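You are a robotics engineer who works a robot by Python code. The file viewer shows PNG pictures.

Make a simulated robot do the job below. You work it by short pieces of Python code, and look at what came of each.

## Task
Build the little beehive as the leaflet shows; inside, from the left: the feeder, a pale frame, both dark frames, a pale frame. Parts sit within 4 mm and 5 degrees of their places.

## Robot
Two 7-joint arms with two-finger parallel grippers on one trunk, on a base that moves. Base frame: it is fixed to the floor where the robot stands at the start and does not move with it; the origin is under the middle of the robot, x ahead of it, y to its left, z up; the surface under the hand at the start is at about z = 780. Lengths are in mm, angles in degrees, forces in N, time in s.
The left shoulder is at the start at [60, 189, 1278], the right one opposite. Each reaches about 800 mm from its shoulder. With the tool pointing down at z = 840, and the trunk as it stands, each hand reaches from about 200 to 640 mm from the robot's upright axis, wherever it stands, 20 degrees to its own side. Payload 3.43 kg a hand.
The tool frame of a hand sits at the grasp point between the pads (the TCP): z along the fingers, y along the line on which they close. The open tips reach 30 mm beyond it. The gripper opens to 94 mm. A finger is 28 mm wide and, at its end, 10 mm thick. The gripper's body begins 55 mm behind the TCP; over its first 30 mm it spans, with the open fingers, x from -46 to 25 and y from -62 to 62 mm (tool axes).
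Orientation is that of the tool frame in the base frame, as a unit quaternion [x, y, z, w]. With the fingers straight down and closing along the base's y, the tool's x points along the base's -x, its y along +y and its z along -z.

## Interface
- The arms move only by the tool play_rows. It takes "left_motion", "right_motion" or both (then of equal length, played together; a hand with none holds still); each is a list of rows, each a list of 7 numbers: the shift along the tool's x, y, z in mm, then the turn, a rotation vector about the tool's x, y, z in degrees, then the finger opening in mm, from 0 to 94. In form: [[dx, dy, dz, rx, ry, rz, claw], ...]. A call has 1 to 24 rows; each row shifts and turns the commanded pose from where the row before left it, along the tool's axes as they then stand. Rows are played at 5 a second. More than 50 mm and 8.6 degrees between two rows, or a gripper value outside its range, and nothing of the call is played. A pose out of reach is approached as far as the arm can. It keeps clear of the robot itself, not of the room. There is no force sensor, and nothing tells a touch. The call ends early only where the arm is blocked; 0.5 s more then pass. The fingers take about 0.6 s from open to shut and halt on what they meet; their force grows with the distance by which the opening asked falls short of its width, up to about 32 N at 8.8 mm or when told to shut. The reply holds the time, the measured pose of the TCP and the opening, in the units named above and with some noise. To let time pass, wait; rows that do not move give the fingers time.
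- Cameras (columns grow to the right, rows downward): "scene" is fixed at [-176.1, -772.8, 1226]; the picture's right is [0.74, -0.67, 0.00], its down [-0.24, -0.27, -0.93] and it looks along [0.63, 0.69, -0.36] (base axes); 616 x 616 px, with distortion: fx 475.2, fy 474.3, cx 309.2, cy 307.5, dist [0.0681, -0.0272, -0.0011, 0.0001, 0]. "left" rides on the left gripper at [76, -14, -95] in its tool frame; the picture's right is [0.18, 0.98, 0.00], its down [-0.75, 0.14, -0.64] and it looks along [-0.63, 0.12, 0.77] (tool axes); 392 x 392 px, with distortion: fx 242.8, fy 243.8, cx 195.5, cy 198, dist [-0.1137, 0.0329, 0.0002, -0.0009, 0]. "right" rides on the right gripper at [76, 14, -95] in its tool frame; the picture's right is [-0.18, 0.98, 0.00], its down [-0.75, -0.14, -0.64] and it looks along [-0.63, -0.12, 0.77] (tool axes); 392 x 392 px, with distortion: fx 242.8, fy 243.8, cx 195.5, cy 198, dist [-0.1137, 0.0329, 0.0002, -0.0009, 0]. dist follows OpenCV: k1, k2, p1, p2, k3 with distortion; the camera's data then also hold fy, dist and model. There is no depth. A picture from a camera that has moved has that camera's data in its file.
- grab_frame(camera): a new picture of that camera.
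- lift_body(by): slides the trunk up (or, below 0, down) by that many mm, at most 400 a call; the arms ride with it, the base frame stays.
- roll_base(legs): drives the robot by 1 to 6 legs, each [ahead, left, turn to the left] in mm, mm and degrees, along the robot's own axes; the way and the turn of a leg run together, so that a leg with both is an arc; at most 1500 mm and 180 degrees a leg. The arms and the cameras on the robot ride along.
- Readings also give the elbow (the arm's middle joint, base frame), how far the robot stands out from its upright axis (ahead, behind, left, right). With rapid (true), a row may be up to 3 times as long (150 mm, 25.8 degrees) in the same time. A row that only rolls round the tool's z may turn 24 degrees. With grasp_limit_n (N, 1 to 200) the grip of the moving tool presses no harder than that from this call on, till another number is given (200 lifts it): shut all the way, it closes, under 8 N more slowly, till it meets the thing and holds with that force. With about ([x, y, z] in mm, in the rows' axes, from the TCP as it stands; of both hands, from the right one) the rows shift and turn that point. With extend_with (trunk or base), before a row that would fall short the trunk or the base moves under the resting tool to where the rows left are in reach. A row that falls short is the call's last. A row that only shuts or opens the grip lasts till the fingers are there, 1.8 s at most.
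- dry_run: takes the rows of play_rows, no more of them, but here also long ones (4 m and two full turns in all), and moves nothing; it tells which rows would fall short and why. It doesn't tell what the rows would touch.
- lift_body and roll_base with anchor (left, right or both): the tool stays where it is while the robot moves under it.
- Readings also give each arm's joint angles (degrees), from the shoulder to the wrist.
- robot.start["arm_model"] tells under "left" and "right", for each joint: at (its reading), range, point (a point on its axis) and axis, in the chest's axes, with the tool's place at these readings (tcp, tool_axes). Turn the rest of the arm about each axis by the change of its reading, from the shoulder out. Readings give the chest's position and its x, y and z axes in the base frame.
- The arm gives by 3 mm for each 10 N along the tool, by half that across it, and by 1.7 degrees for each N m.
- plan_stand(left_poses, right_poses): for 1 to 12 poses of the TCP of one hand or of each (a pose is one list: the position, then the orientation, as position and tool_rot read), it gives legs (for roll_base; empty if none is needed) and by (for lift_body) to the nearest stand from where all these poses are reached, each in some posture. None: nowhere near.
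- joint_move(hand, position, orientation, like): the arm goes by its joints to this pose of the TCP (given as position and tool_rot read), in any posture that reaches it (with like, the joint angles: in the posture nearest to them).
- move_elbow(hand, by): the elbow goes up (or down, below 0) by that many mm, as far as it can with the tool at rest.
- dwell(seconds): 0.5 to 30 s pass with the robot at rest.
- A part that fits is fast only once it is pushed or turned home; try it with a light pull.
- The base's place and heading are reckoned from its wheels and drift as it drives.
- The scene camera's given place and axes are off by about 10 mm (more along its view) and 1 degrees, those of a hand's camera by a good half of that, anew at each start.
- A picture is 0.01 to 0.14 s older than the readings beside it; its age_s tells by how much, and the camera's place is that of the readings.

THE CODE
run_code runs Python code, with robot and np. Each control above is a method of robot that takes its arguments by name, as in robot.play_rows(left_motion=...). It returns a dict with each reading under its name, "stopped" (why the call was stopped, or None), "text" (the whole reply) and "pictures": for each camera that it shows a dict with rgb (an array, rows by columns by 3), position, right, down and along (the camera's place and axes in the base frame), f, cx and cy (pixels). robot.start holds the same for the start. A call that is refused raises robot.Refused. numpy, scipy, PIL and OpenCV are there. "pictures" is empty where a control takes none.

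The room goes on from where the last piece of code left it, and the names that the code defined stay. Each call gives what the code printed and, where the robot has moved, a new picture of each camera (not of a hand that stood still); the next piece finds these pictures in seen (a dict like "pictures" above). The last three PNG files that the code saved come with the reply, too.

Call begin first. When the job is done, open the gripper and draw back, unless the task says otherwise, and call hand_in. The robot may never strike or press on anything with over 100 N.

Request:
begin()

```text
The code runs in /workdir/runs/start0.
time_s: 0.0
left_position: [549.8, 125.2, 1100.6]
left_tool_rot: [0.0, 1.0, 0.001, -0.001]
left_grip_width: 94.1
left_joint angles: [-7.3, 52.1, -4.9, 83.7, 0.0, 49.0, 7.3]
left_elbow: [323.7, 154.9, 1457.4]
right_position: [293.2, -462.6, 1148.5]
right_tool_rot: [0.0, 1.0, 0.0, -0.001]
right_grip_width: 94.0
right_joint angles: [49.8, 1.9, 43.4, 90.2, 0.0, 44.4, -49.8]
right_elbow: [148.6, -298.2, 1526.6]
trunk travel left (down, up): [-850.0, 140.0]
robot x, y, heading: [-4.2, 1.4, -0.0]
stands out: [596.0, 230.0, 261.0, 524.0]
chest position: [2.9, -0.4, 1277.0]
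chest axes: [[1.0, 0.0, -0.0016], [0.0, 1.0, 0.0009], [0.0016, -0.0009, 1.0]]
at 0 s; pictures: scene, right, left
```

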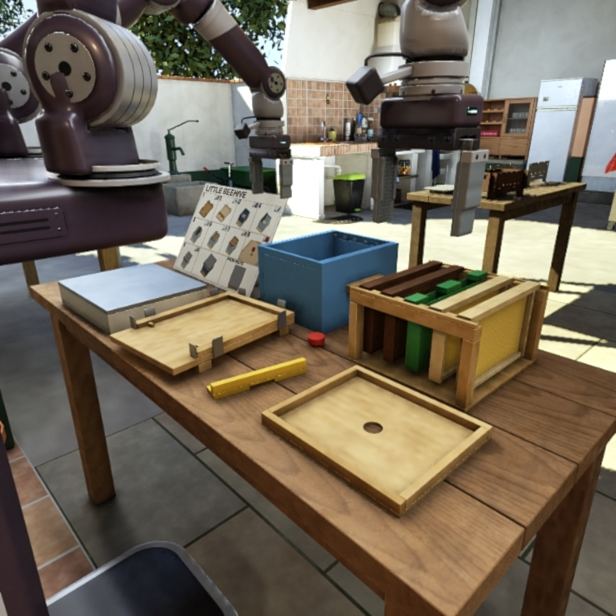

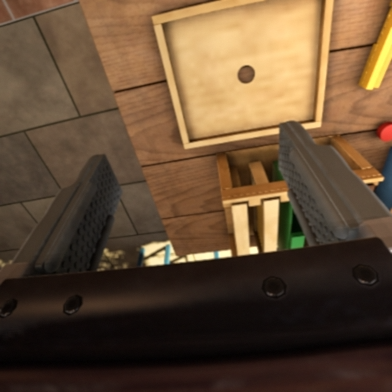

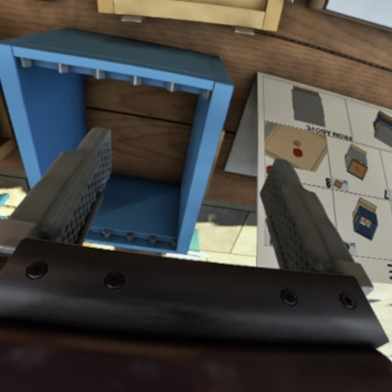

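```python
import cv2, json
from PIL import Image
from scipy.spatial.transform import Rotation as R
print(robot.start.keys())
for k,v in robot.start.items():
    if k not in('pictures','text'): print(k, v)
for k,v in robot.start['pictures'].items():
    print(k,{a:b for a,b in v.items() if a!='rgb'})
def crop(pic,x0,y0,x1,y1,s,name):
    im=Image.fromarray(pic['rgb'].astype(np.uint8)).crop((x0,y0,x1,y1)).resize((int((x1-x0)*s),int((y1-y0)*s)),Image.BICUBIC)
    im.save(name)
P=robot.start['pictures']
crop(P['scene'],20,160,320,410,4,'a.png')
crop(P['scene'],240,210,570,520,3.5,'b.png')
```

```text
dict_keys(['stopped', 'text', 'time_s', 'left_position', 'left_tool_rot', 'left_grip_width', 'left_joint angles', 'left_elbow', 'right_position', 'right_tool_rot', 'right_grip_width', 'right_joint angles', 'right_elbow', 'trunk travel left (down, up)', 'robot x, y, heading', 'stands out', 'chest position', 'chest axes', 'pictures', 'arm_model'])
stopped None
time_s 0.0
left_position [549.8, 125.2, 1100.6]
left_tool_rot [0.0, 1.0, 0.001, -0.001]
left_grip_width 94.1
left_joint angles [-7.3, 52.1, -4.9, 83.7, 0.0, 49.0, 7.3]
left_elbow [323.7, 154.9, 1457.4]
right_position [293.2, -462.6, 1148.5]
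right_tool_rot [0.0, 1.0, 0.0, -0.001]
right_grip_width 94.0
right_joint angles [49.8, 1.9, 43.4, 90.2, 0.0, 44.4, -49.8]
right_elbow [148.6, -298.2, 1526.6]
trunk travel left (down, up) [-850.0, 140.0]
robot x, y, heading [-4.2, 1.4, -0.0]
stands out [596.0, 230.0, 261.0, 524.0]
chest position [2.9, -0.4, 1277.0]
chest axes [[1.0, 0.0, -0.0016], [0.0, 1.0, 0.0009], [0.0016, -0.0009, 1.0]]
arm_model {'left': {'at': [-7.33, 52.11, -4.86, 83.7, -0.01, 49.02, 7.33], 'range': [[-129.0, 129.0], [-18.0, 155.0], [-26.0, 95.0], [2.0, 147.0], [-164.0, 164.0], [-115.0, 55.0], [-172.0, 172.0]], 'point': [[58.1, 189.9, -99.7], [57.9, 190.0, 0.3], [182.0, 174.1, 98.1], [320.9, 156.3, 180.6], [408.3, 145.0, 150.2], [546.3, 127.2, 29.9], [546.4, 127.1, -40.1]], 'axis': [[-0.0016, 0.0009, 1.0], [0.1275, 0.9918, -0.0007], [0.1275, 0.9918, -0.0007], [0.1275, 0.9918, -0.0007], [-0.7502, 0.0969, 0.654], [0.1277, 0.9918, -0.0005], [-0.0023, 0.0008, 1.0]], 'slides': [False, False, False, False, False, False, False], 'tcp': [546.8, 127.0, -175.1], 'tool_axes': [[-1.0, 0.0, -0.0023], [0.0, 1.0, -0.0008], [0.0023, -0.0008, -1.0]]}, 'right': {'at': [49.76, 1.9, 43.44, 90.2, 0.03, 44.44, -49.78], 'range': [[-129.0, 129.0], [-18.0, 155.0], [-26.0, 95.0], [2.0, 147.0], [-164.0, 164.0], [-115.0, 55.0], [-172.0, 172.0]], 'point': [[58.1, -187.8, -99.3], [57.9, -187.7, 0.7], [61.1, -191.6, 159.3], [149.6, -296.3, 246.5], [204.8, -361.5, 209.2], [288.3, -460.0, 78.2], [288.4, -460.0, 8.2]], 'axis': [[0.0016, -0.0009, -1.0], [0.7633, 0.646, 0.0007], [0.7633, 0.646, 0.0007], [0.7633, 0.646, 0.0007], [0.4537, -0.5353, -0.7124], [0.7636, 0.6457, 0.0011], [0.0023, -0.001, -1.0]], 'slides': [False, False, False, False, False, False, False], 'tcp': [288.7, -460.2, -126.8], 'tool_axes': [[-1.0, 0.0, -0.0023], [0.0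, 1.0, -0.001], [0.0023, -0.001, -1.0]]}}
scene {'position': array([-176.1, -772.8, 1226. ]), 'right': array([ 0.7396, -0.673 ,  0.    ]), 'down': array([-0.2416, -0.2656, -0.9333]), 'along': array([ 0.6281,  0.6903, -0.359 ]), 'f': 475.2, 'cx': 309.2, 'cy': 307.5, 'fy': 474.3, 'dist': array([ 0.0681, -0.0272, -0.0011,  0.0001,  0.    ]), 'model': 'radial', 'age_s': 0.063}
right {'position': array([ 216.3, -448.4, 1244. ]), 'right': array([1.851e-01, 9.827e-01, 2.000e-04]), 'down': array([ 0.7534, -0.142 ,  0.6419]), 'along': array([ 0.6309, -0.1187, -0.7667]), 'f': 242.8, 'cx': 195.5, 'cy': 198.0, 'fy': 243.8, 'dist': array([-0.1137,  0.0329,  0.0002, -0.0009,  0.    ]), 'model': 'radial', 'age_s': 0.047}
left {'position': array([ 474.7,  111. , 1195.1]), 'right': array([-0.1852,  0.9827,  0.0017]), 'down': array([0.7531, 0.1408, 0.6427]), 'along': array([ 0.6314,  0.1203, -0.7661]), 'f': 242.8, 'cx': 195.5, 'cy': 198.0, 'fy': 243.8, 'dist': array([-0.1137,  0.0329,  0.0002, -0.0009,  0.    ]), 'model': 'radial', 'age_s': 0.047}
at 0 s; pictures: a.png, b.png
```

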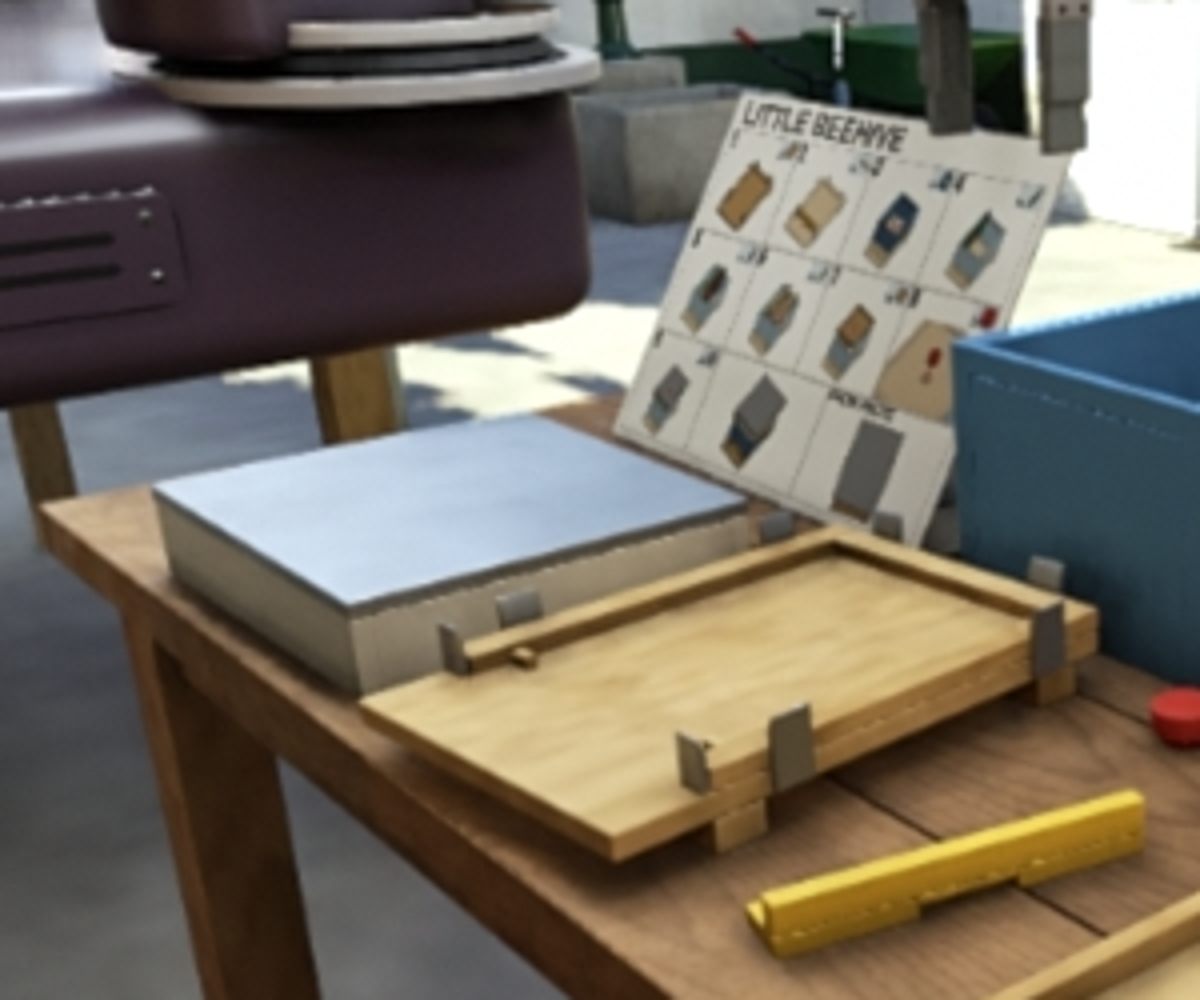

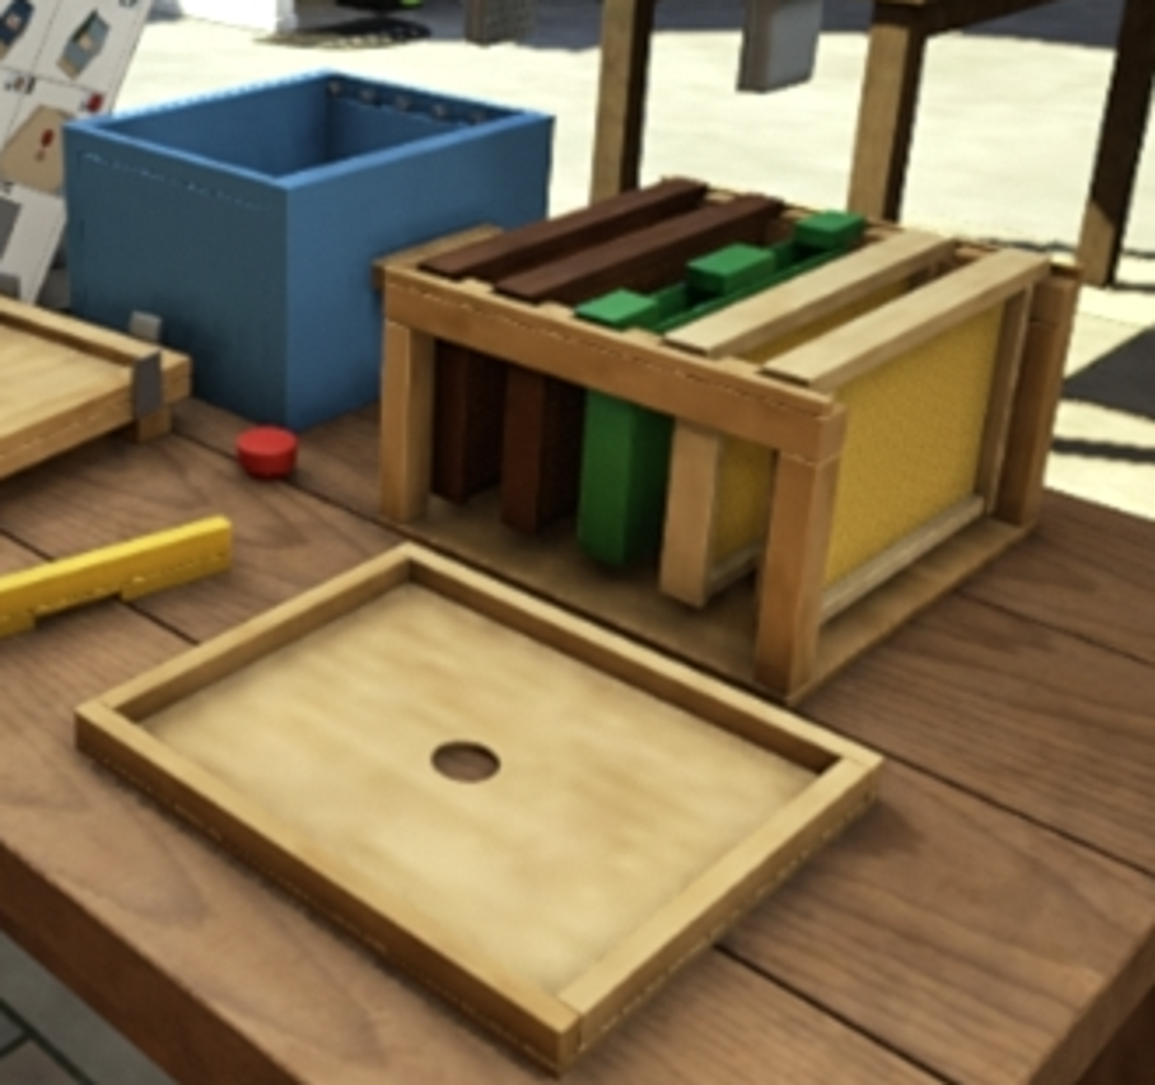

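```python
import time
ST=dict(robot.start)
def upd(r):
    for k,v in r.items():
        if k not in('pictures','text'): ST[k]=v
    return r
def pose(h): return np.array(ST[h+'_position'],float), R.from_quat(ST[h+'_tool_rot'])
def Kof(p): return np.array([[p['f'],0,p['cx']],[0,p.get('fy',p['f']),p['cy']],[0,0,1.]])
def camR(p): return np.array([p['right'],p['down'],p['along']]).T
def ray(p,u,v):
    n=cv2.undistortPointsIter(np.array([[[u,v]]],float),Kof(p),np.array(p['dist'],float),None,None,(3,50,1e-9))[0,0]
    d=camR(p)@np.array([n[0],n[1],1.]); return np.array(p['position'],float),d/np.linalg.norm(d)
def onz(p,u,v,z):
    o,d=ray(p,u,v); return o+d*(z-o[2])/d[2]
def proj(p,X):
    X=np.atleast_2d(np.array(X,float)); c=(X-np.array(p['position']))@camR(p)
    x=c[:,0]/c[:,2]; y=c[:,1]/c[:,2]; k1,k2,p1,p2,k3=p['dist']; r2=x*x+y*y
    f=1+k1*r2+k2*r2*r2+k3*r2**3
    xd=x*f+2*p1*x*y+p2*(r2+2*x*x); yd=y*f+p1*(r2+2*y*y)+2*p2*x*y
    return np.c_[p['f']*xd+p['cx'],p['fy']*yd+p['cy']]
def tri(obs):
    A=np.zeros((3,3));b=np.zeros(3);rs=[]
    for p,u,v in obs:
        o,d=ray(p,u,v);M=np.eye(3)-np.outer(d,d);A+=M;b+=M@o;rs.append((o,M))
    X=np.linalg.solve(A,b); return X,[round(float(np.linalg.norm(M@(X-o))),1) for o,M in rs]
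np.set_printoptions(precision=1,suppress=True,linewidth=150)
S0=P['scene']
for n,(u,v,z) in dict(leafBL=(174,268,785),leafBR=(250,297,785),boxfrontR=(323,333,780),plug=(316,340,790),redL=(213,397,780),redR=(305,372,780),
  cov1=(263,423,780),cov2=(400,516,780),cov3=(491,438,780),floorFR=(174,374,798),floorFL=(111,336,810),floorBR=(294,312,820),roofFR=(110,334,780),roofFL=(63,304,780),rackFR=(465,411,780),rackFL=(350,359,780),rackBR=(536,361,780),tabFL=(31,286,780),tabBR=(615,400,780)).items():
    print(n,onz(S0,u,v,z))
```

```text
leafBL [510.7 639.7 785. ]
leafBR [529.5 243.7 785. ]
boxfrontR [517.8 -57.2 780. ]
plug [465.2 -89.9 790. ]
redL [ 185.8 -125.1  780. ]
redR [ 364.4 -166.8  780. ]
cov1 [ 203.2 -246.4  780. ]
cov2 [ 210.6 -511.3  780. ]
cov3 [ 436.6 -507.9  780. ]
floorFR [161.  -34.7 798. ]
floorFL [133.4 182.5 810. ]
floorBR [488.5  10.1 820. ]
roofFR [158.3 263.8 780. ]
roofFL [143.4 537.3 780. ]
rackFR [ 472.8 -443.4  780. ]
rackFL [ 468.6 -187.7  780. ]
rackBR [ 738.2 -441.4  780. ]
tabFL [124.3 754.6 780. ]
tabBR [ 693.  -592.9  780. ]
at 0 s; pictures: none, as the robot has not moved
```

```python
print(tri([(S0,259,246),(P['left'],233,86)]))
print(tri([(S0,323,263),(P['left'],-3,43)]))
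print(tri([(S0,373,427.5),(P['right'],246,74)]))
print(tri([(S0,491,427.5),(P['right'],185,148)]))
print(tri([(S0,402,505),(P['right'],152,17)]))
print(tri([(S0,316,336),(P['right'],388,131)]))
print(tri([(S0,250,297),(P['left'],258,72)]))
crop(P['left'],0,0,392,392,3,'a.png'); crop(P['right'],0,0,392,392,3,'b.png')
```

```text
(array([523.6, 166.4, 943.7]), [10.8, 10.8])
(array([523.7, -57.1, 948.9]), [7.0, 7.0])
(array([ 328.8, -374.2,  778.5]), [4.5, 4.5])
(array([ 442.8, -509. ,  798.5]), [6.5, 6.5])
(array([ 214.4, -514. ,  796.2]), [3.0, 3.0])
(array([481.9, -80.3, 789.7]), [5.8, 5.8])
(array([531.7, 229.5, 788.4]), [9.9, 9.9])
at 0 s; pictures: a.png, b.png
```

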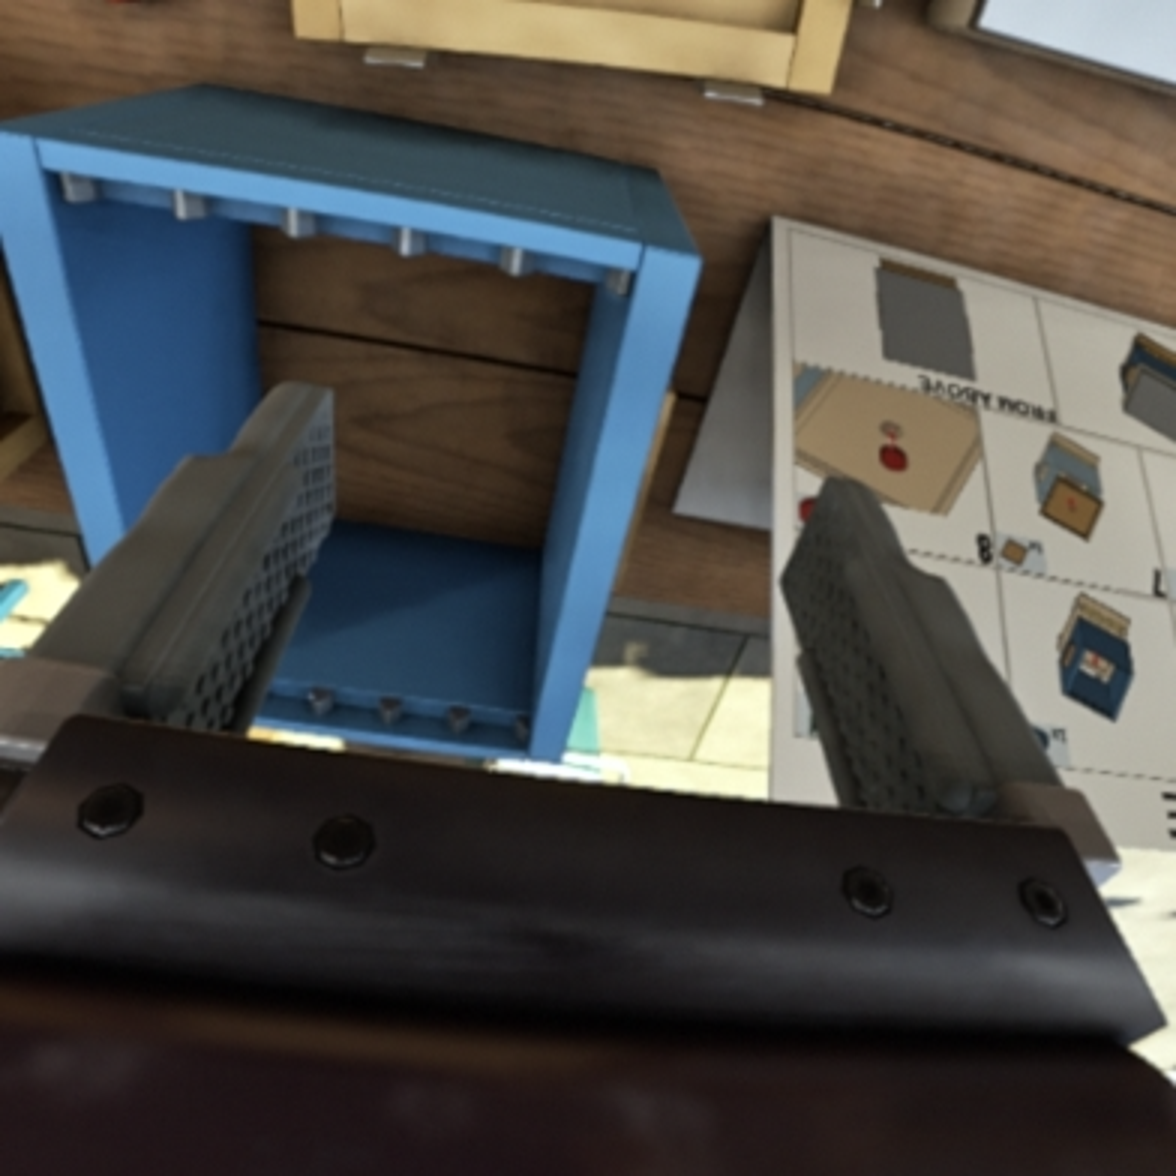

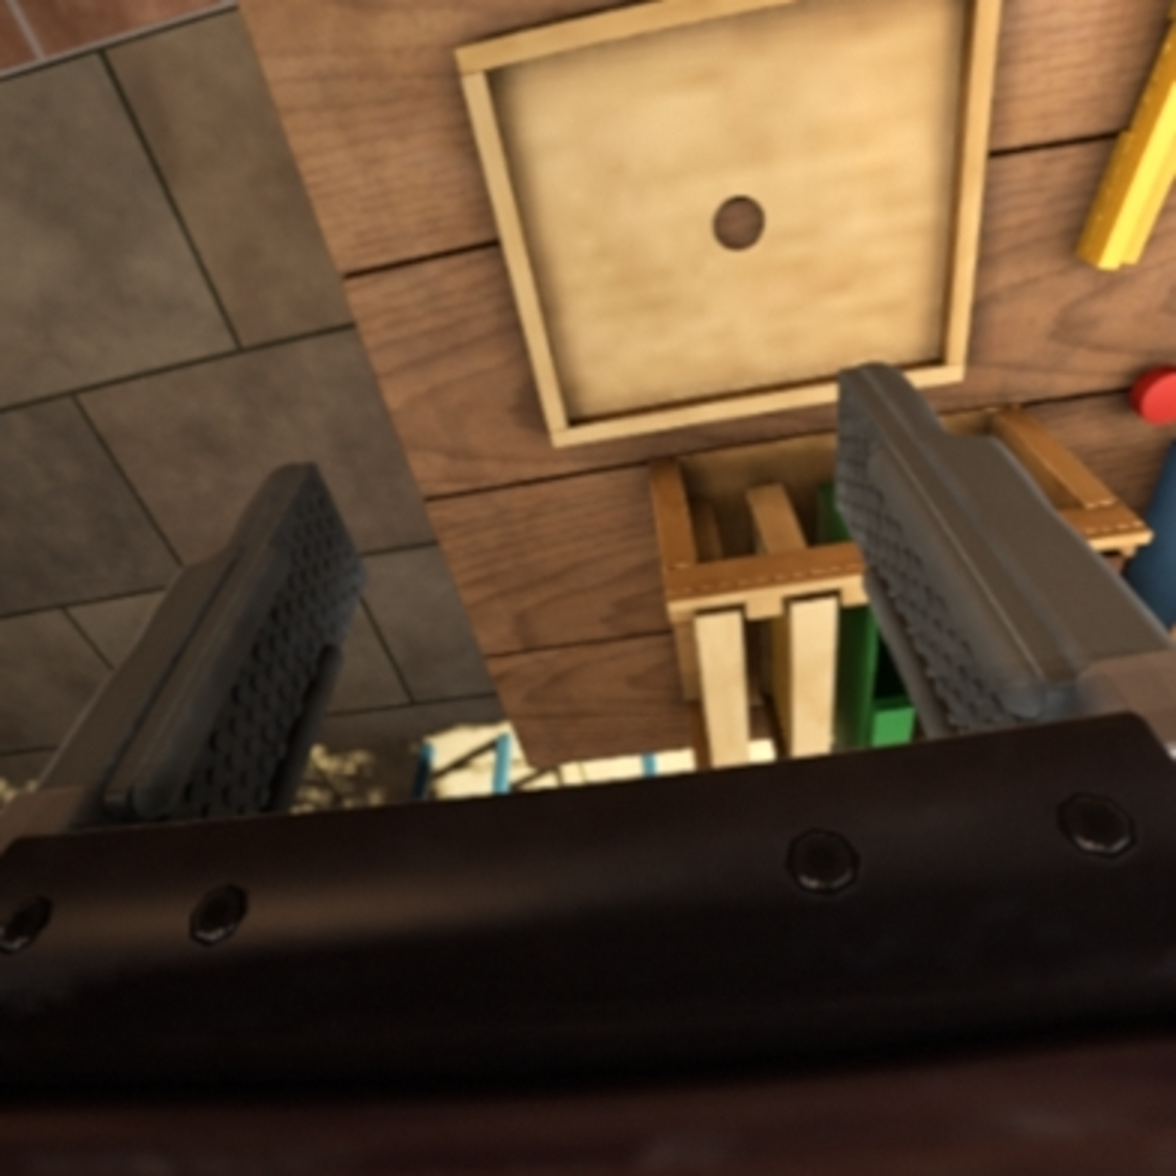

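```python
DOWN=R.from_quat([0,1,0,0])
def ori(yaw=0,pitch=0,roll=0):
    # yaw about base z; pitch>0 tilts fingers forward (+x before yaw); roll>0 tilts fingers to +y
    return R.from_euler('z',yaw,degrees=True)*R.from_euler('y',-pitch,degrees=True)*R.from_euler('x',roll,degrees=True)*DOWN
CLAW={'left':94.,'right':94.}
def mkrows(p0,r0,p1,r1,claw,n):
    rv=(r0.inv()*r1).as_rotvec(); rows=[]; r=r0
    for i in range(n):
        d=r.inv().apply((p1-p0)/n)
        rows.append([float(x) for x in list(d)+list(np.degrees(rv/n))]+[float(claw)])
        r=r*R.from_rotvec(rv/n)
    return rows
def nsteps(p0,r0,p1,r1,step,astep):
    return int(max(1,np.ceil(np.linalg.norm(p1-p0)/step),np.ceil(np.degrees((r0.inv()*r1).magnitude())/astep)))
def show(h):
    p,r=pose(h); print(h,p,'z',np.round(r.apply([0,0,1]),3).tolist(),'y',np.round(r.apply([0,1,0]),3).tolist(),'w',ST[h+'_grip_width'],'j',ST[h+'_joint angles'],'t',ST['time_s'])
LAST={}
def play(**kw):
    r=upd(robot.play_rows(**kw)); LAST['r']=r
    if r['stopped']: print('STOPPED',r['stopped'])
    return r
def go(h,p=None,r=None,claw=None,step=40,astep=8,quiet=False,**kw):
    p0,r0=pose(h); p1=p0 if p is None else np.array(p,float); r1=r0 if r is None else r
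    if claw is not None: CLAW[h]=claw
    n=nsteps(p0,r0,p1,r1,step,astep); rows=mkrows(p0,r0,p1,r1,CLAW[h],n)
    for i in range(0,n,24):
        res=play(**{h+'_motion':rows[i:i+24]},**kw)
        if res['stopped']: break
    if not quiet: show(h)
    return res
def dry(h,wps):
    p0,r0=pose(h); rows=[]
    for p,r in wps:
        p=np.array(p,float); rows+=mkrows(p0,r0,p,r,CLAW[h],1); p0,r0=p,r
    print(robot.dry_run(**{h+'_motion':rows})['text'])
def grab(c):
    r=robot.grab_frame(camera=c); upd(r); return r['pictures'][c]
def sv(p,name,s=2.6,rot=True):
    im=Image.fromarray(p['rgb'].astype(np.uint8)); im=im.resize((int(im.width*s),int(im.height*s)),Image.BICUBIC)
    if rot: im=im.rotate(180)
    im.save(name)
dry('left',[([420,200,1130],ori()),([400,400,1130],ori(0,35))])
```

```text
every row is in reach
at 0 s; pictures: scene
```

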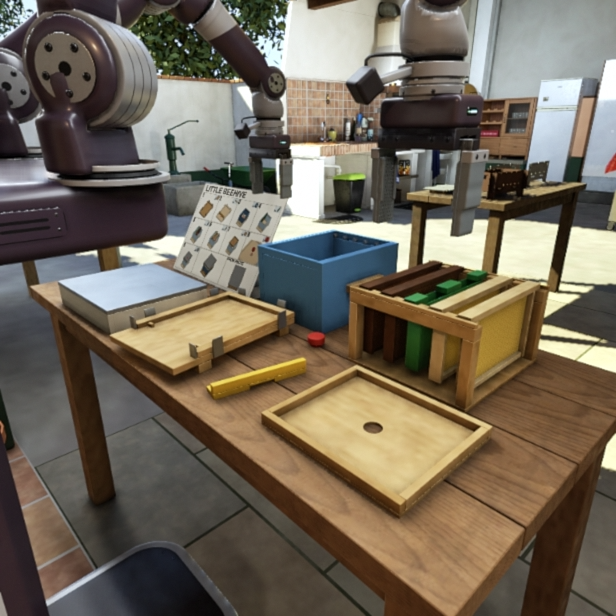

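```python
go('left',[420,200,1130],ori()); go('left',[420,400,1110],ori(0,35))
L1=grab('left'); sv(L1,'a.png',3)
```

```text
left [ 419.6  199.  1130. ] z [0.002, 0.0, -1.0] y [0.0, 1.0, 0.0] w 94.1 j [1.8, 26.3, 3.3, 116.8, 0.1, 33.5, -1.9] t 1.3
left [ 417.3  401.6 1107.2] z [0.572, 0.003, -0.82] y [-0.004, 1.0, 0.001] w 94.1 j [41.9, -2.4, 61.9, 88.3, 78.9, 23.0, -114.2] t 3.3
at 3 s; pictures: scene, left, a.png
```

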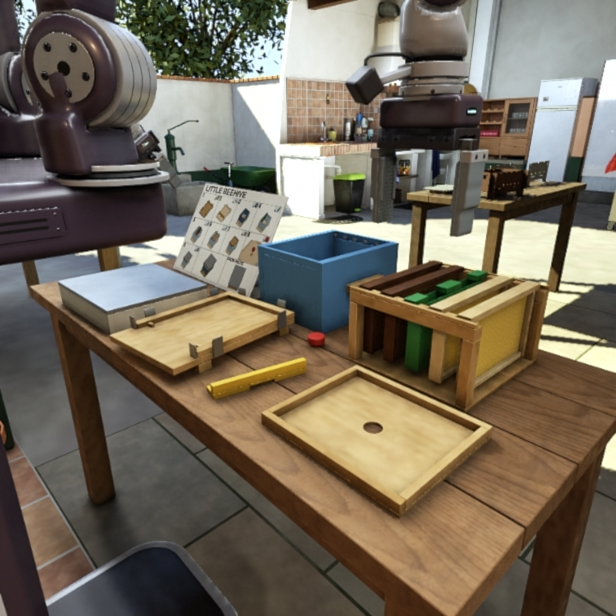

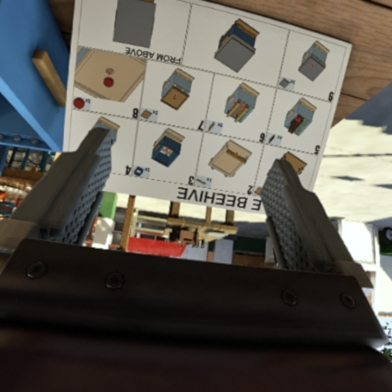

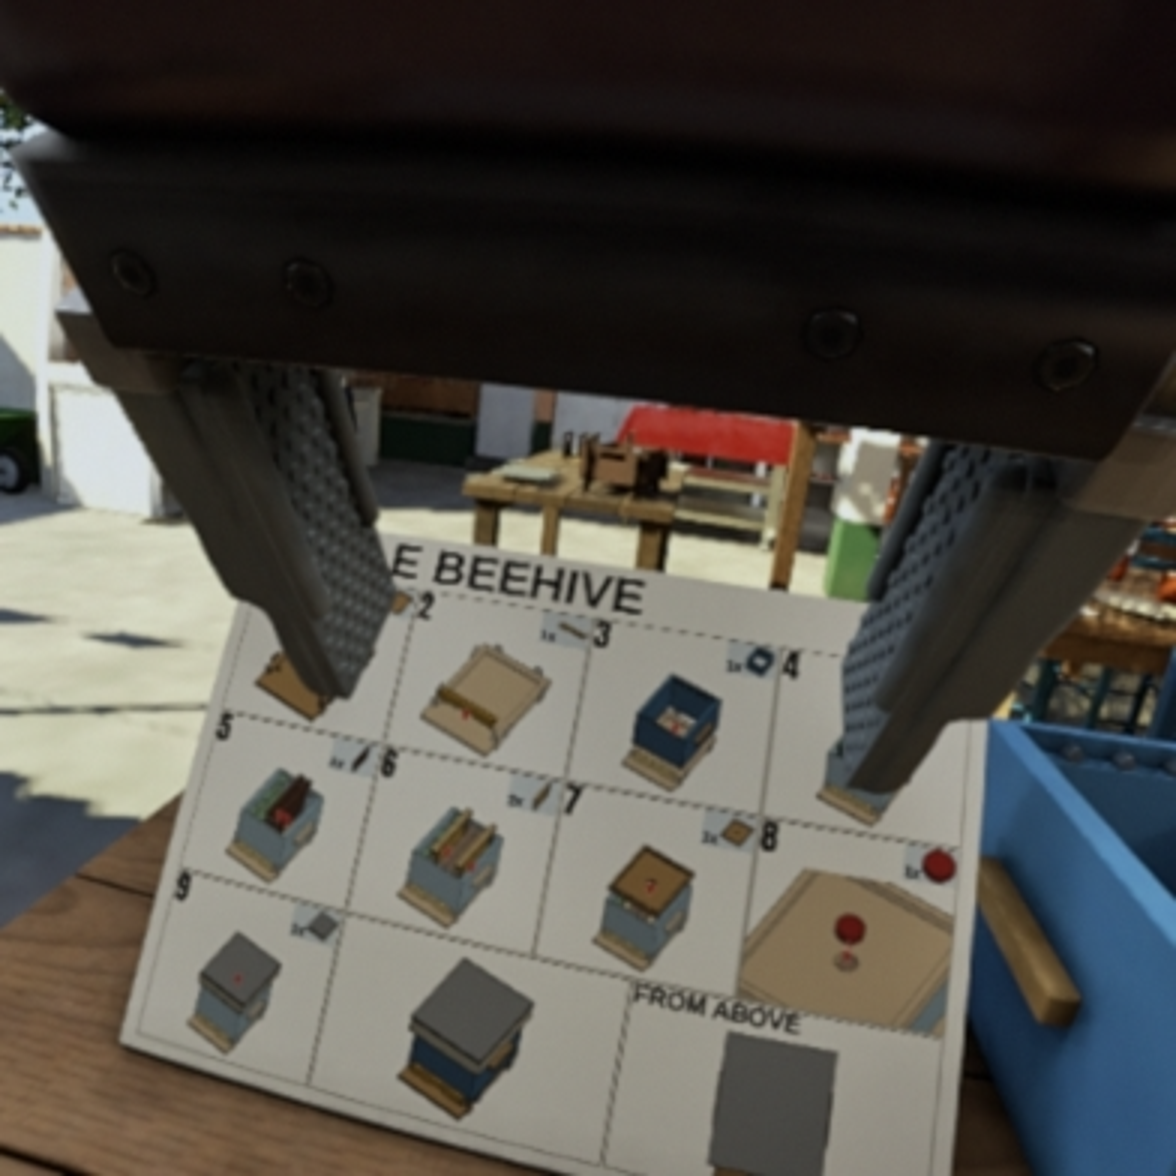

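```python
print(tri([(S0,174,268),(L1,351,44)]))
print(tri([(S0,289,198),(L1,61,183)]))
print(onz(L1,351,44,783), onz(P['left'],258,72,783))
print(tri([(P['left'],297,152),(L1,108.5,82.5)]))
print(tri([(P['left'],365,222),(L1,166,150)]))
```

```text
(array([524.3, 637.6, 789.7]), [14.3, 14.3])
(array([ 662.1,  228.1, 1044.6]), [4.1, 4.1])
[545.1 641.8 783. ] [540.5 225.2 783. ]
(array([607.4, 279.3, 902.6]), [1.0, 1.0])
(array([651.9, 377.7, 976.4]), [2.2, 2.2])
at 3 s; pictures: none, as the robot has not moved
```

```python
CAMOFF={'left':np.array([76,-14,-95.]),'right':np.array([76,14,-95.])}
def rectify(p,O,U,V,w,h,s):
    uu,vv=np.meshgrid(np.arange(int(w*s))/s,np.arange(int(h*s))/s)
    X=np.array(O,float)+uu.reshape(-1,1)*np.array(U,float)+vv.reshape(-1,1)*np.array(V,float)
    q=proj(p,X).reshape(uu.shape+(2,)).astype(np.float32)
    return cv2.remap(p['rgb'].astype(np.uint8),q[...,0],q[...,1],cv2.INTER_CUBIC)
def leaf(T,name,dist=185):
    T=np.array(T,float); r=ori(0,42)
    go('left',T-dist*np.array([.883,0,-.469])-r.apply(CAMOFF['left']),r)
    p=grab('left'); V=np.array([-.5,0,-.866])
    im=rectify(p,T+np.array([0,115,0])-V*60,[0,-1,0],V,230,120,6)
    Image.fromarray(np.clip(im*1.25,0,255).astype(np.uint8)).save(name); return p
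go('left',[480,500,1090],ori(0,42))
La=leaf([653,535,980],'a.png')
Lb=leaf([653,335,980],'b.png')
Lc=leaf([608,535,903],'c.png')
```

```text
left [ 485.   500.5 1093.1] z [0.67, -0.004, -0.742] y [0.003, 1.0, -0.003] w 94.1 j [47.6, 23.6, 52.2, 65.1, 76.7, 30.7, -113.8] t 5.0
left [ 606.7  545.5 1047.7] z [0.67, -0.004, -0.742] y [0.003, 1.0, -0.003] w 94.1 j [41.3, 63.7, 21.3, 41.1, 55.6, 32.7, -84.1] t 6.4
left [ 613.5  352.3 1043.8] z [0.667, 0.005, -0.745] y [-0.005, 1.0, 0.002] w 94.1 j [21.4, 32.1, 59.2, 47.7, 86.2, 13.9, -102.2] t 8.4
left [564.1 547.4 972.6] z [0.667, -0.001, -0.745] y [0.004, 1.0, 0.001] w 94.1 j [44.5, 65.4, 34.7, 34.3, 67.2, 30.6, -100.4] t 10.8
at 11 s; pictures: scene, left, a.png, b.png, c.png
```

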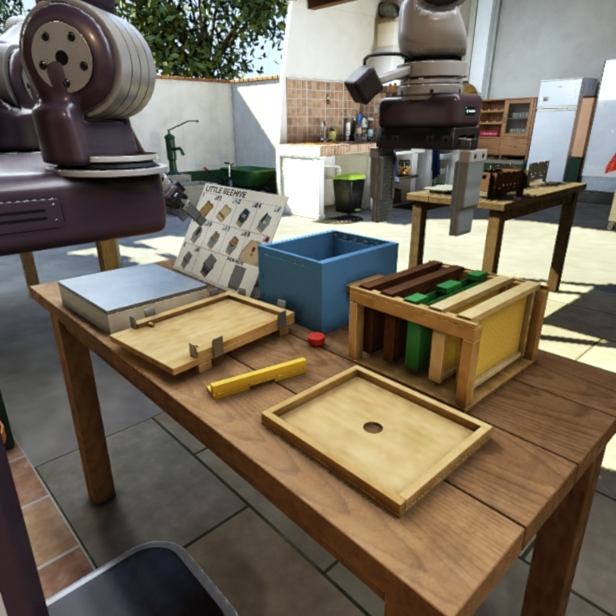

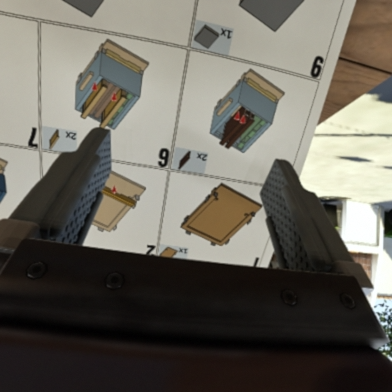

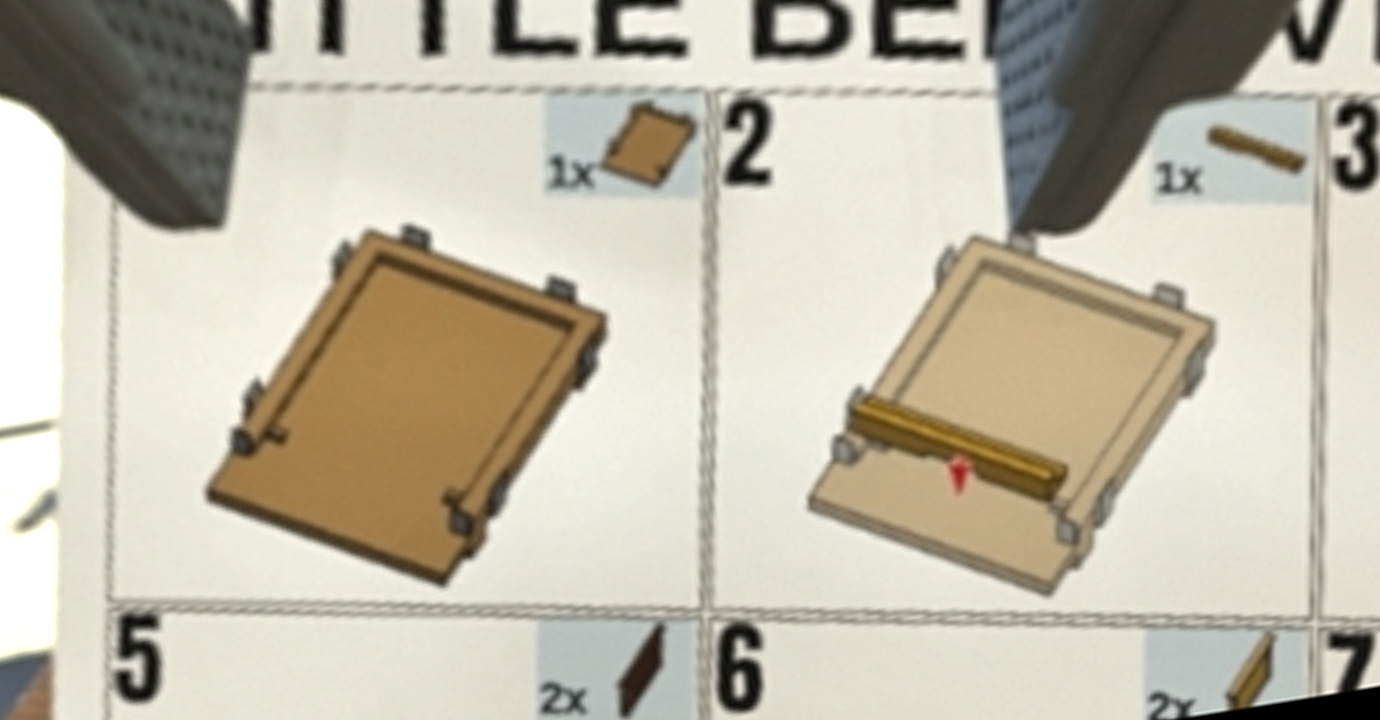

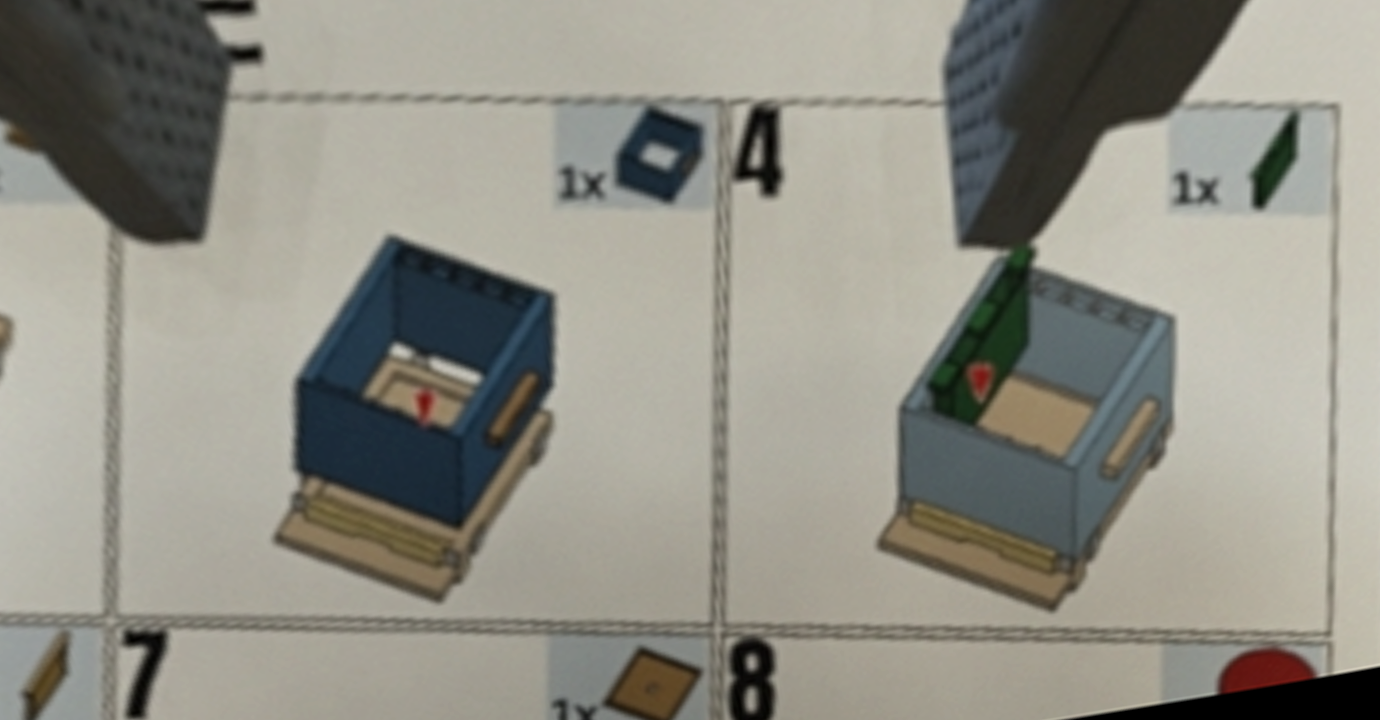

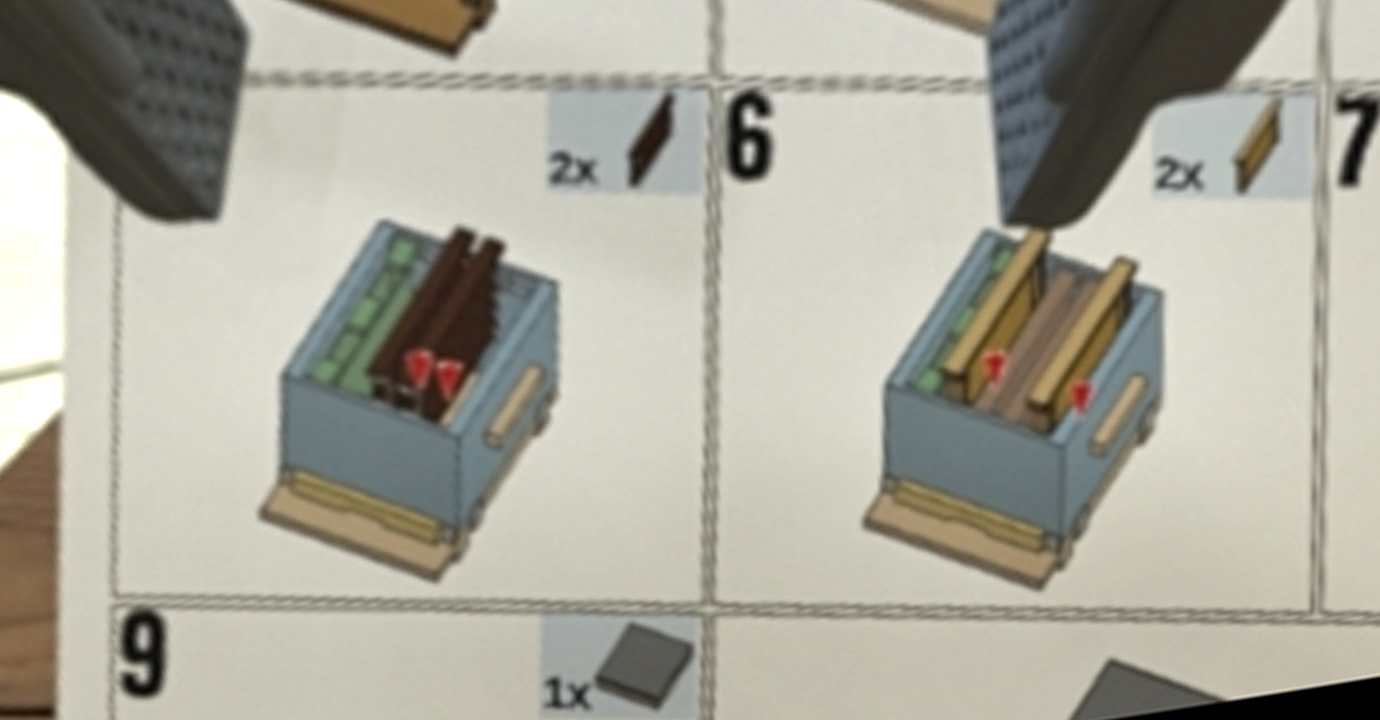

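```python
Ld=leaf([608,335,903],'a.png')
Le=leaf([565,335,830],'b.png',215)
Lf=leaf([565,520,830],'c.png',215)
```

```text
left [564.5 350.5 968.8] z [0.673, 0.004, -0.74] y [-0.003, 1.0, 0.003] w 94.1 j [23.6, 30.8, 84.1, 28.6, 102.3, 15.9, -120.7] t 12.3
left [496.3 350.8 913.9] z [0.668, -0.006, -0.744] y [0.002, 1.0, -0.006] w 94.1 j [28.7, 33.3, 92.8, 29.4, 124.5, 23.2, -148.8] t 14.0
left [495.2 531.9 910. ] z [0.667, 0.002, -0.745] y [-0.001, 1.0, 0.002] w 94.1 j [49.0, 60.5, 49.8, 36.3, 85.2, 30.2, -125.1] t 16.2
at 16 s; pictures: scene, left, a.png, b.png, c.png
```

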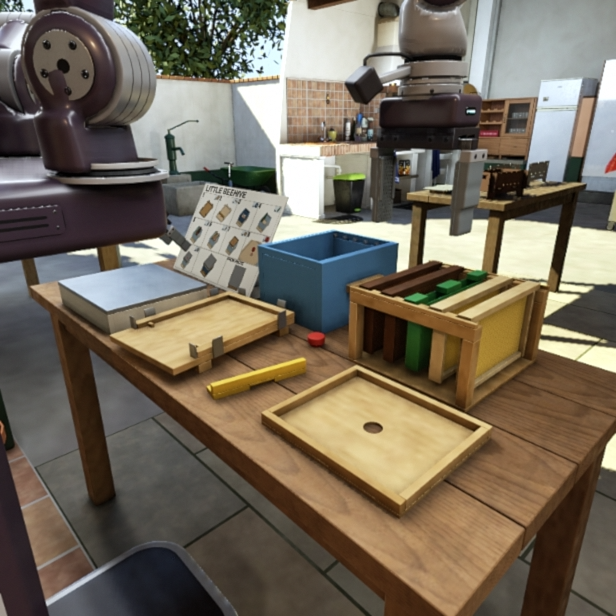

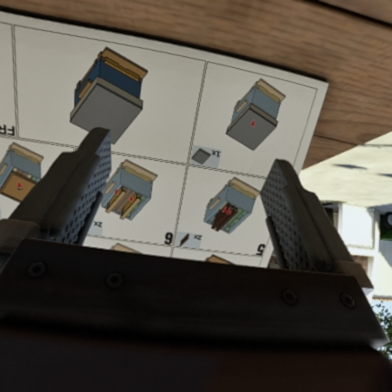

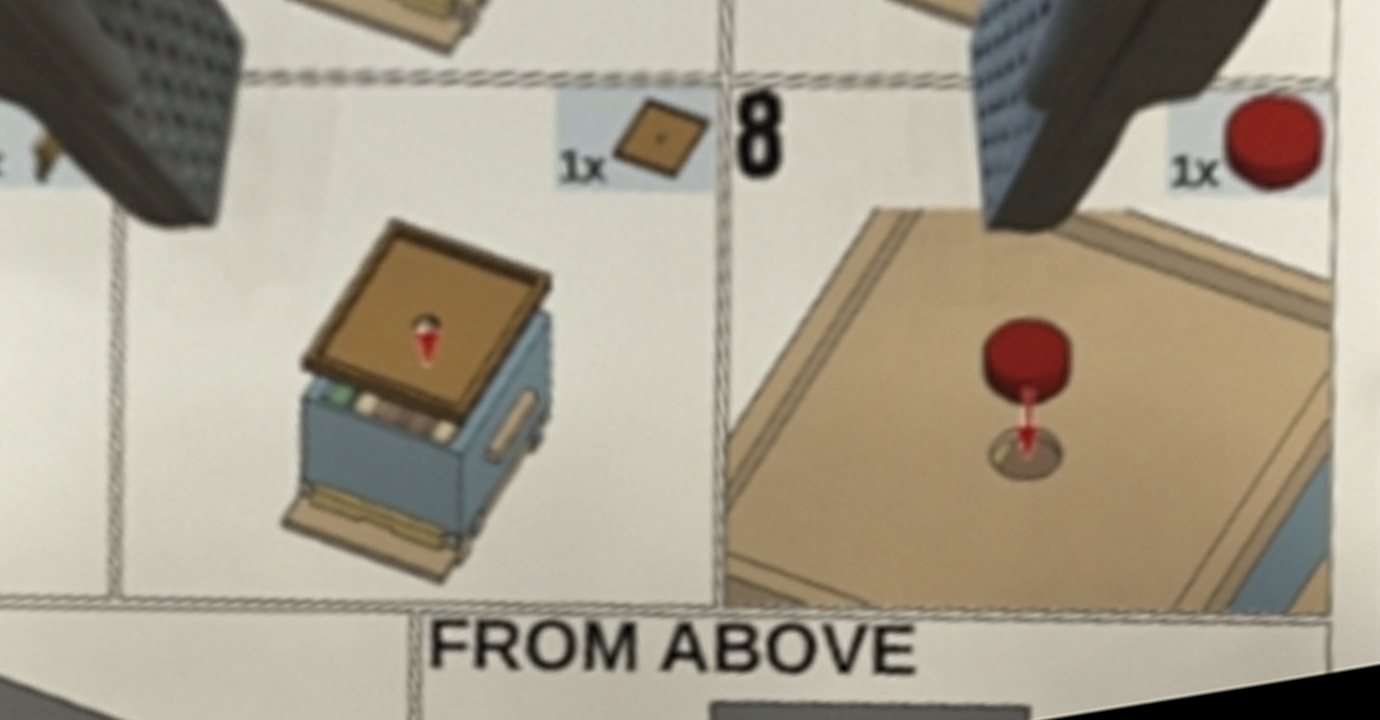

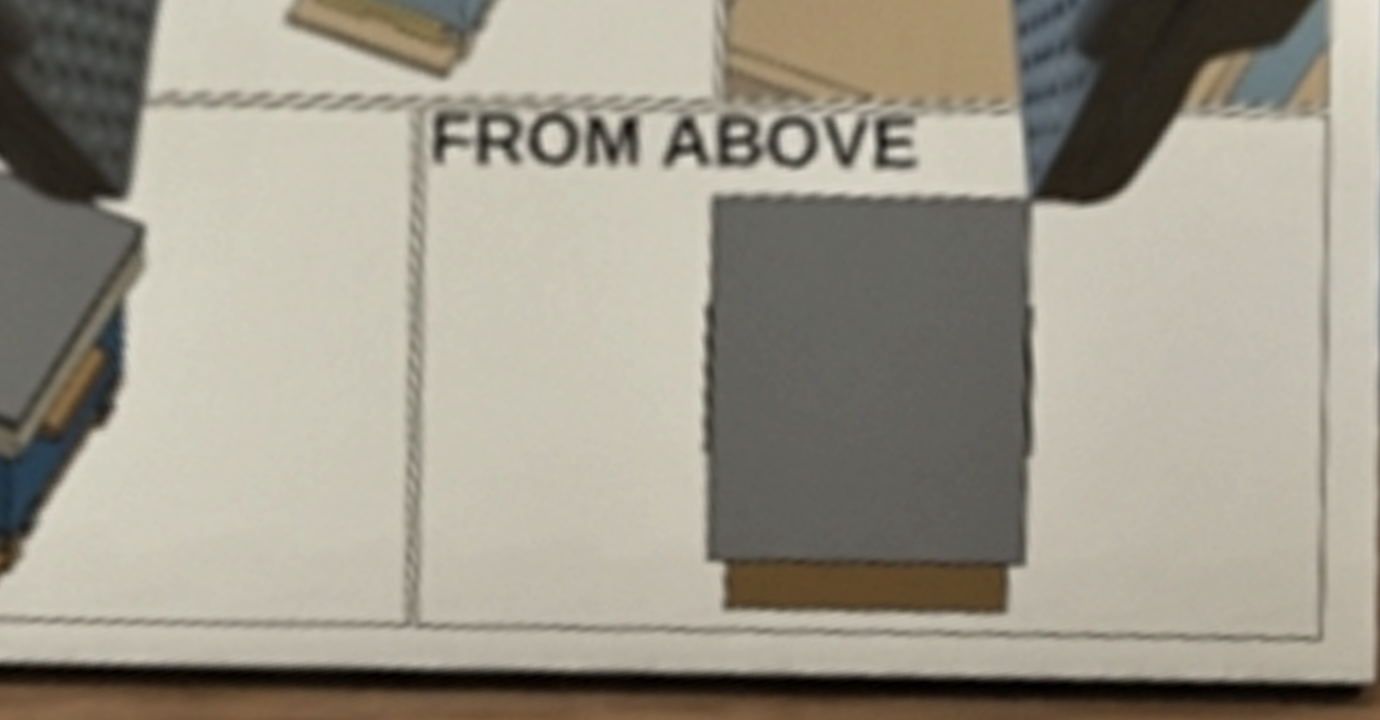

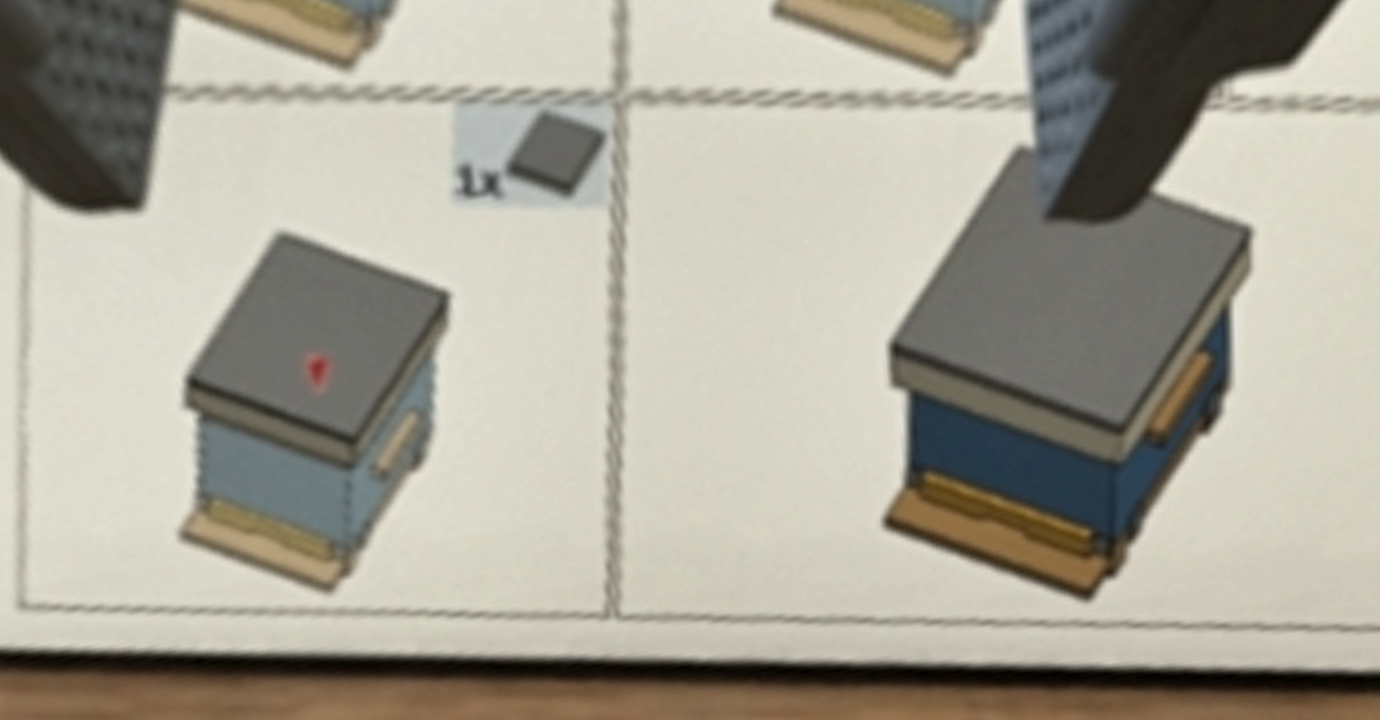

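```python
show('left'); upd(robot.dwell(seconds=1)); show('left')
go('left',[420,500,1080],ori(0,30))
go('left',[330,420,1130],ori(0,0))
upd(robot.dwell(seconds=0.7)); show('left')
VIEWS=[]
def snap(h,settle=0.5):
    if settle: upd(robot.dwell(seconds=settle))
    p=grab(h); p['tcp'],p['rot']=pose(h); p['hand']=h; VIEWS.append(p); print('view',len(VIEWS)-1,h,p['tcp']); return p
p=snap('left',0); sv(p,'a.png',3)
go('left',[300,100,1130],ori(0,0)); p=snap('left'); sv(p,'b.png',3)
print(LAST['r']['text'])
```

```text
left [495.2 531.9 910. ] z [0.667, 0.002, -0.745] y [-0.001, 1.0, 0.002] w 94.1 j [49.0, 60.5, 49.8, 36.3, 85.2, 30.2, -125.1] t 16.2
left [495.1 531.9 909.9] z [0.667, 0.003, -0.745] y [-0.003, 1.0, 0.001] w 94.1 j [49.0, 60.5, 49.8, 36.3, 85.2, 30.2, -125.1] t 17.2
left [ 419.9  498.9 1079.6] z [0.499, 0.001, -0.867] y [0.003, 1.0, 0.003] w 94.1 j [50.4, 20.4, 47.1, 76.8, 57.2, 27.2, -100.6] t 19.4
left [ 325.6  420.4 1128.8] z [0.006, -0.0, -1.0] y [0.002, 1.0, 0.0] w 94.1 j [41.3, 12.3, 28.5, 103.0, 0.2, 36.1, -41.5] t 20.9
left [ 325.1  420.2 1129.3] z [0.004, -0.002, -1.0] y [0.0, 1.0, -0.002] w 94.1 j [41.3, 12.3, 28.4, 103.0, 0.3, 36.3, -41.6] t 21.6
view 0 left [ 325.1  420.2 1129.3]
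left [ 302.7  101.6 1127.9] z [0.004, 0.002, -1.0] y [-0.0, 1.0, 0.002] w 94.1 j [-19.9, -3.2, 33.5, 122.4, -0.2, 27.2, 20.1] t 23.9
view 1 left [ 302.5  100.5 1127.9]
time_s: 23.9
left_position: [302.7, 101.6, 1127.9]
left_tool_rot: [0.0, 1.0, 0.001, 0.002]
left_grip_width: 94.1
left_joint angles: [-19.9, -3.2, 33.5, 122.4, -0.2, 27.2, 20.1]
left_elbow: [153.5, 154.5, 1555.9]
right_position: [290.6, -462.1, 1149.1]
right_tool_rot: [0.0, 1.0, 0.001, -0.001]
right_grip_width: 94.0
right_joint angles: [49.6, 0.5, 46.8, 87.6, 0.0, 45.2, -49.6]
right_elbow: [152.7, -297.8, 1520.8]
left joints allow a turn about the tool's z of: [190.0, -150.0]
trunk travel left (down, up): [-850.0, 140.0]
robot x, y, heading: [-4.2, 1.4, -0.0]
stands out: [353.0, 230.0, 272.0, 524.0]
chest position: [1.3, -0.8, 1279.8]
chest axes: [[1.0, 0.0, -0.0007], [0.0, 1.0, 0.0007], [0.0007, -0.0007, 1.0]]
at 24 s; pictures: scene, left, a.png, b.png
```

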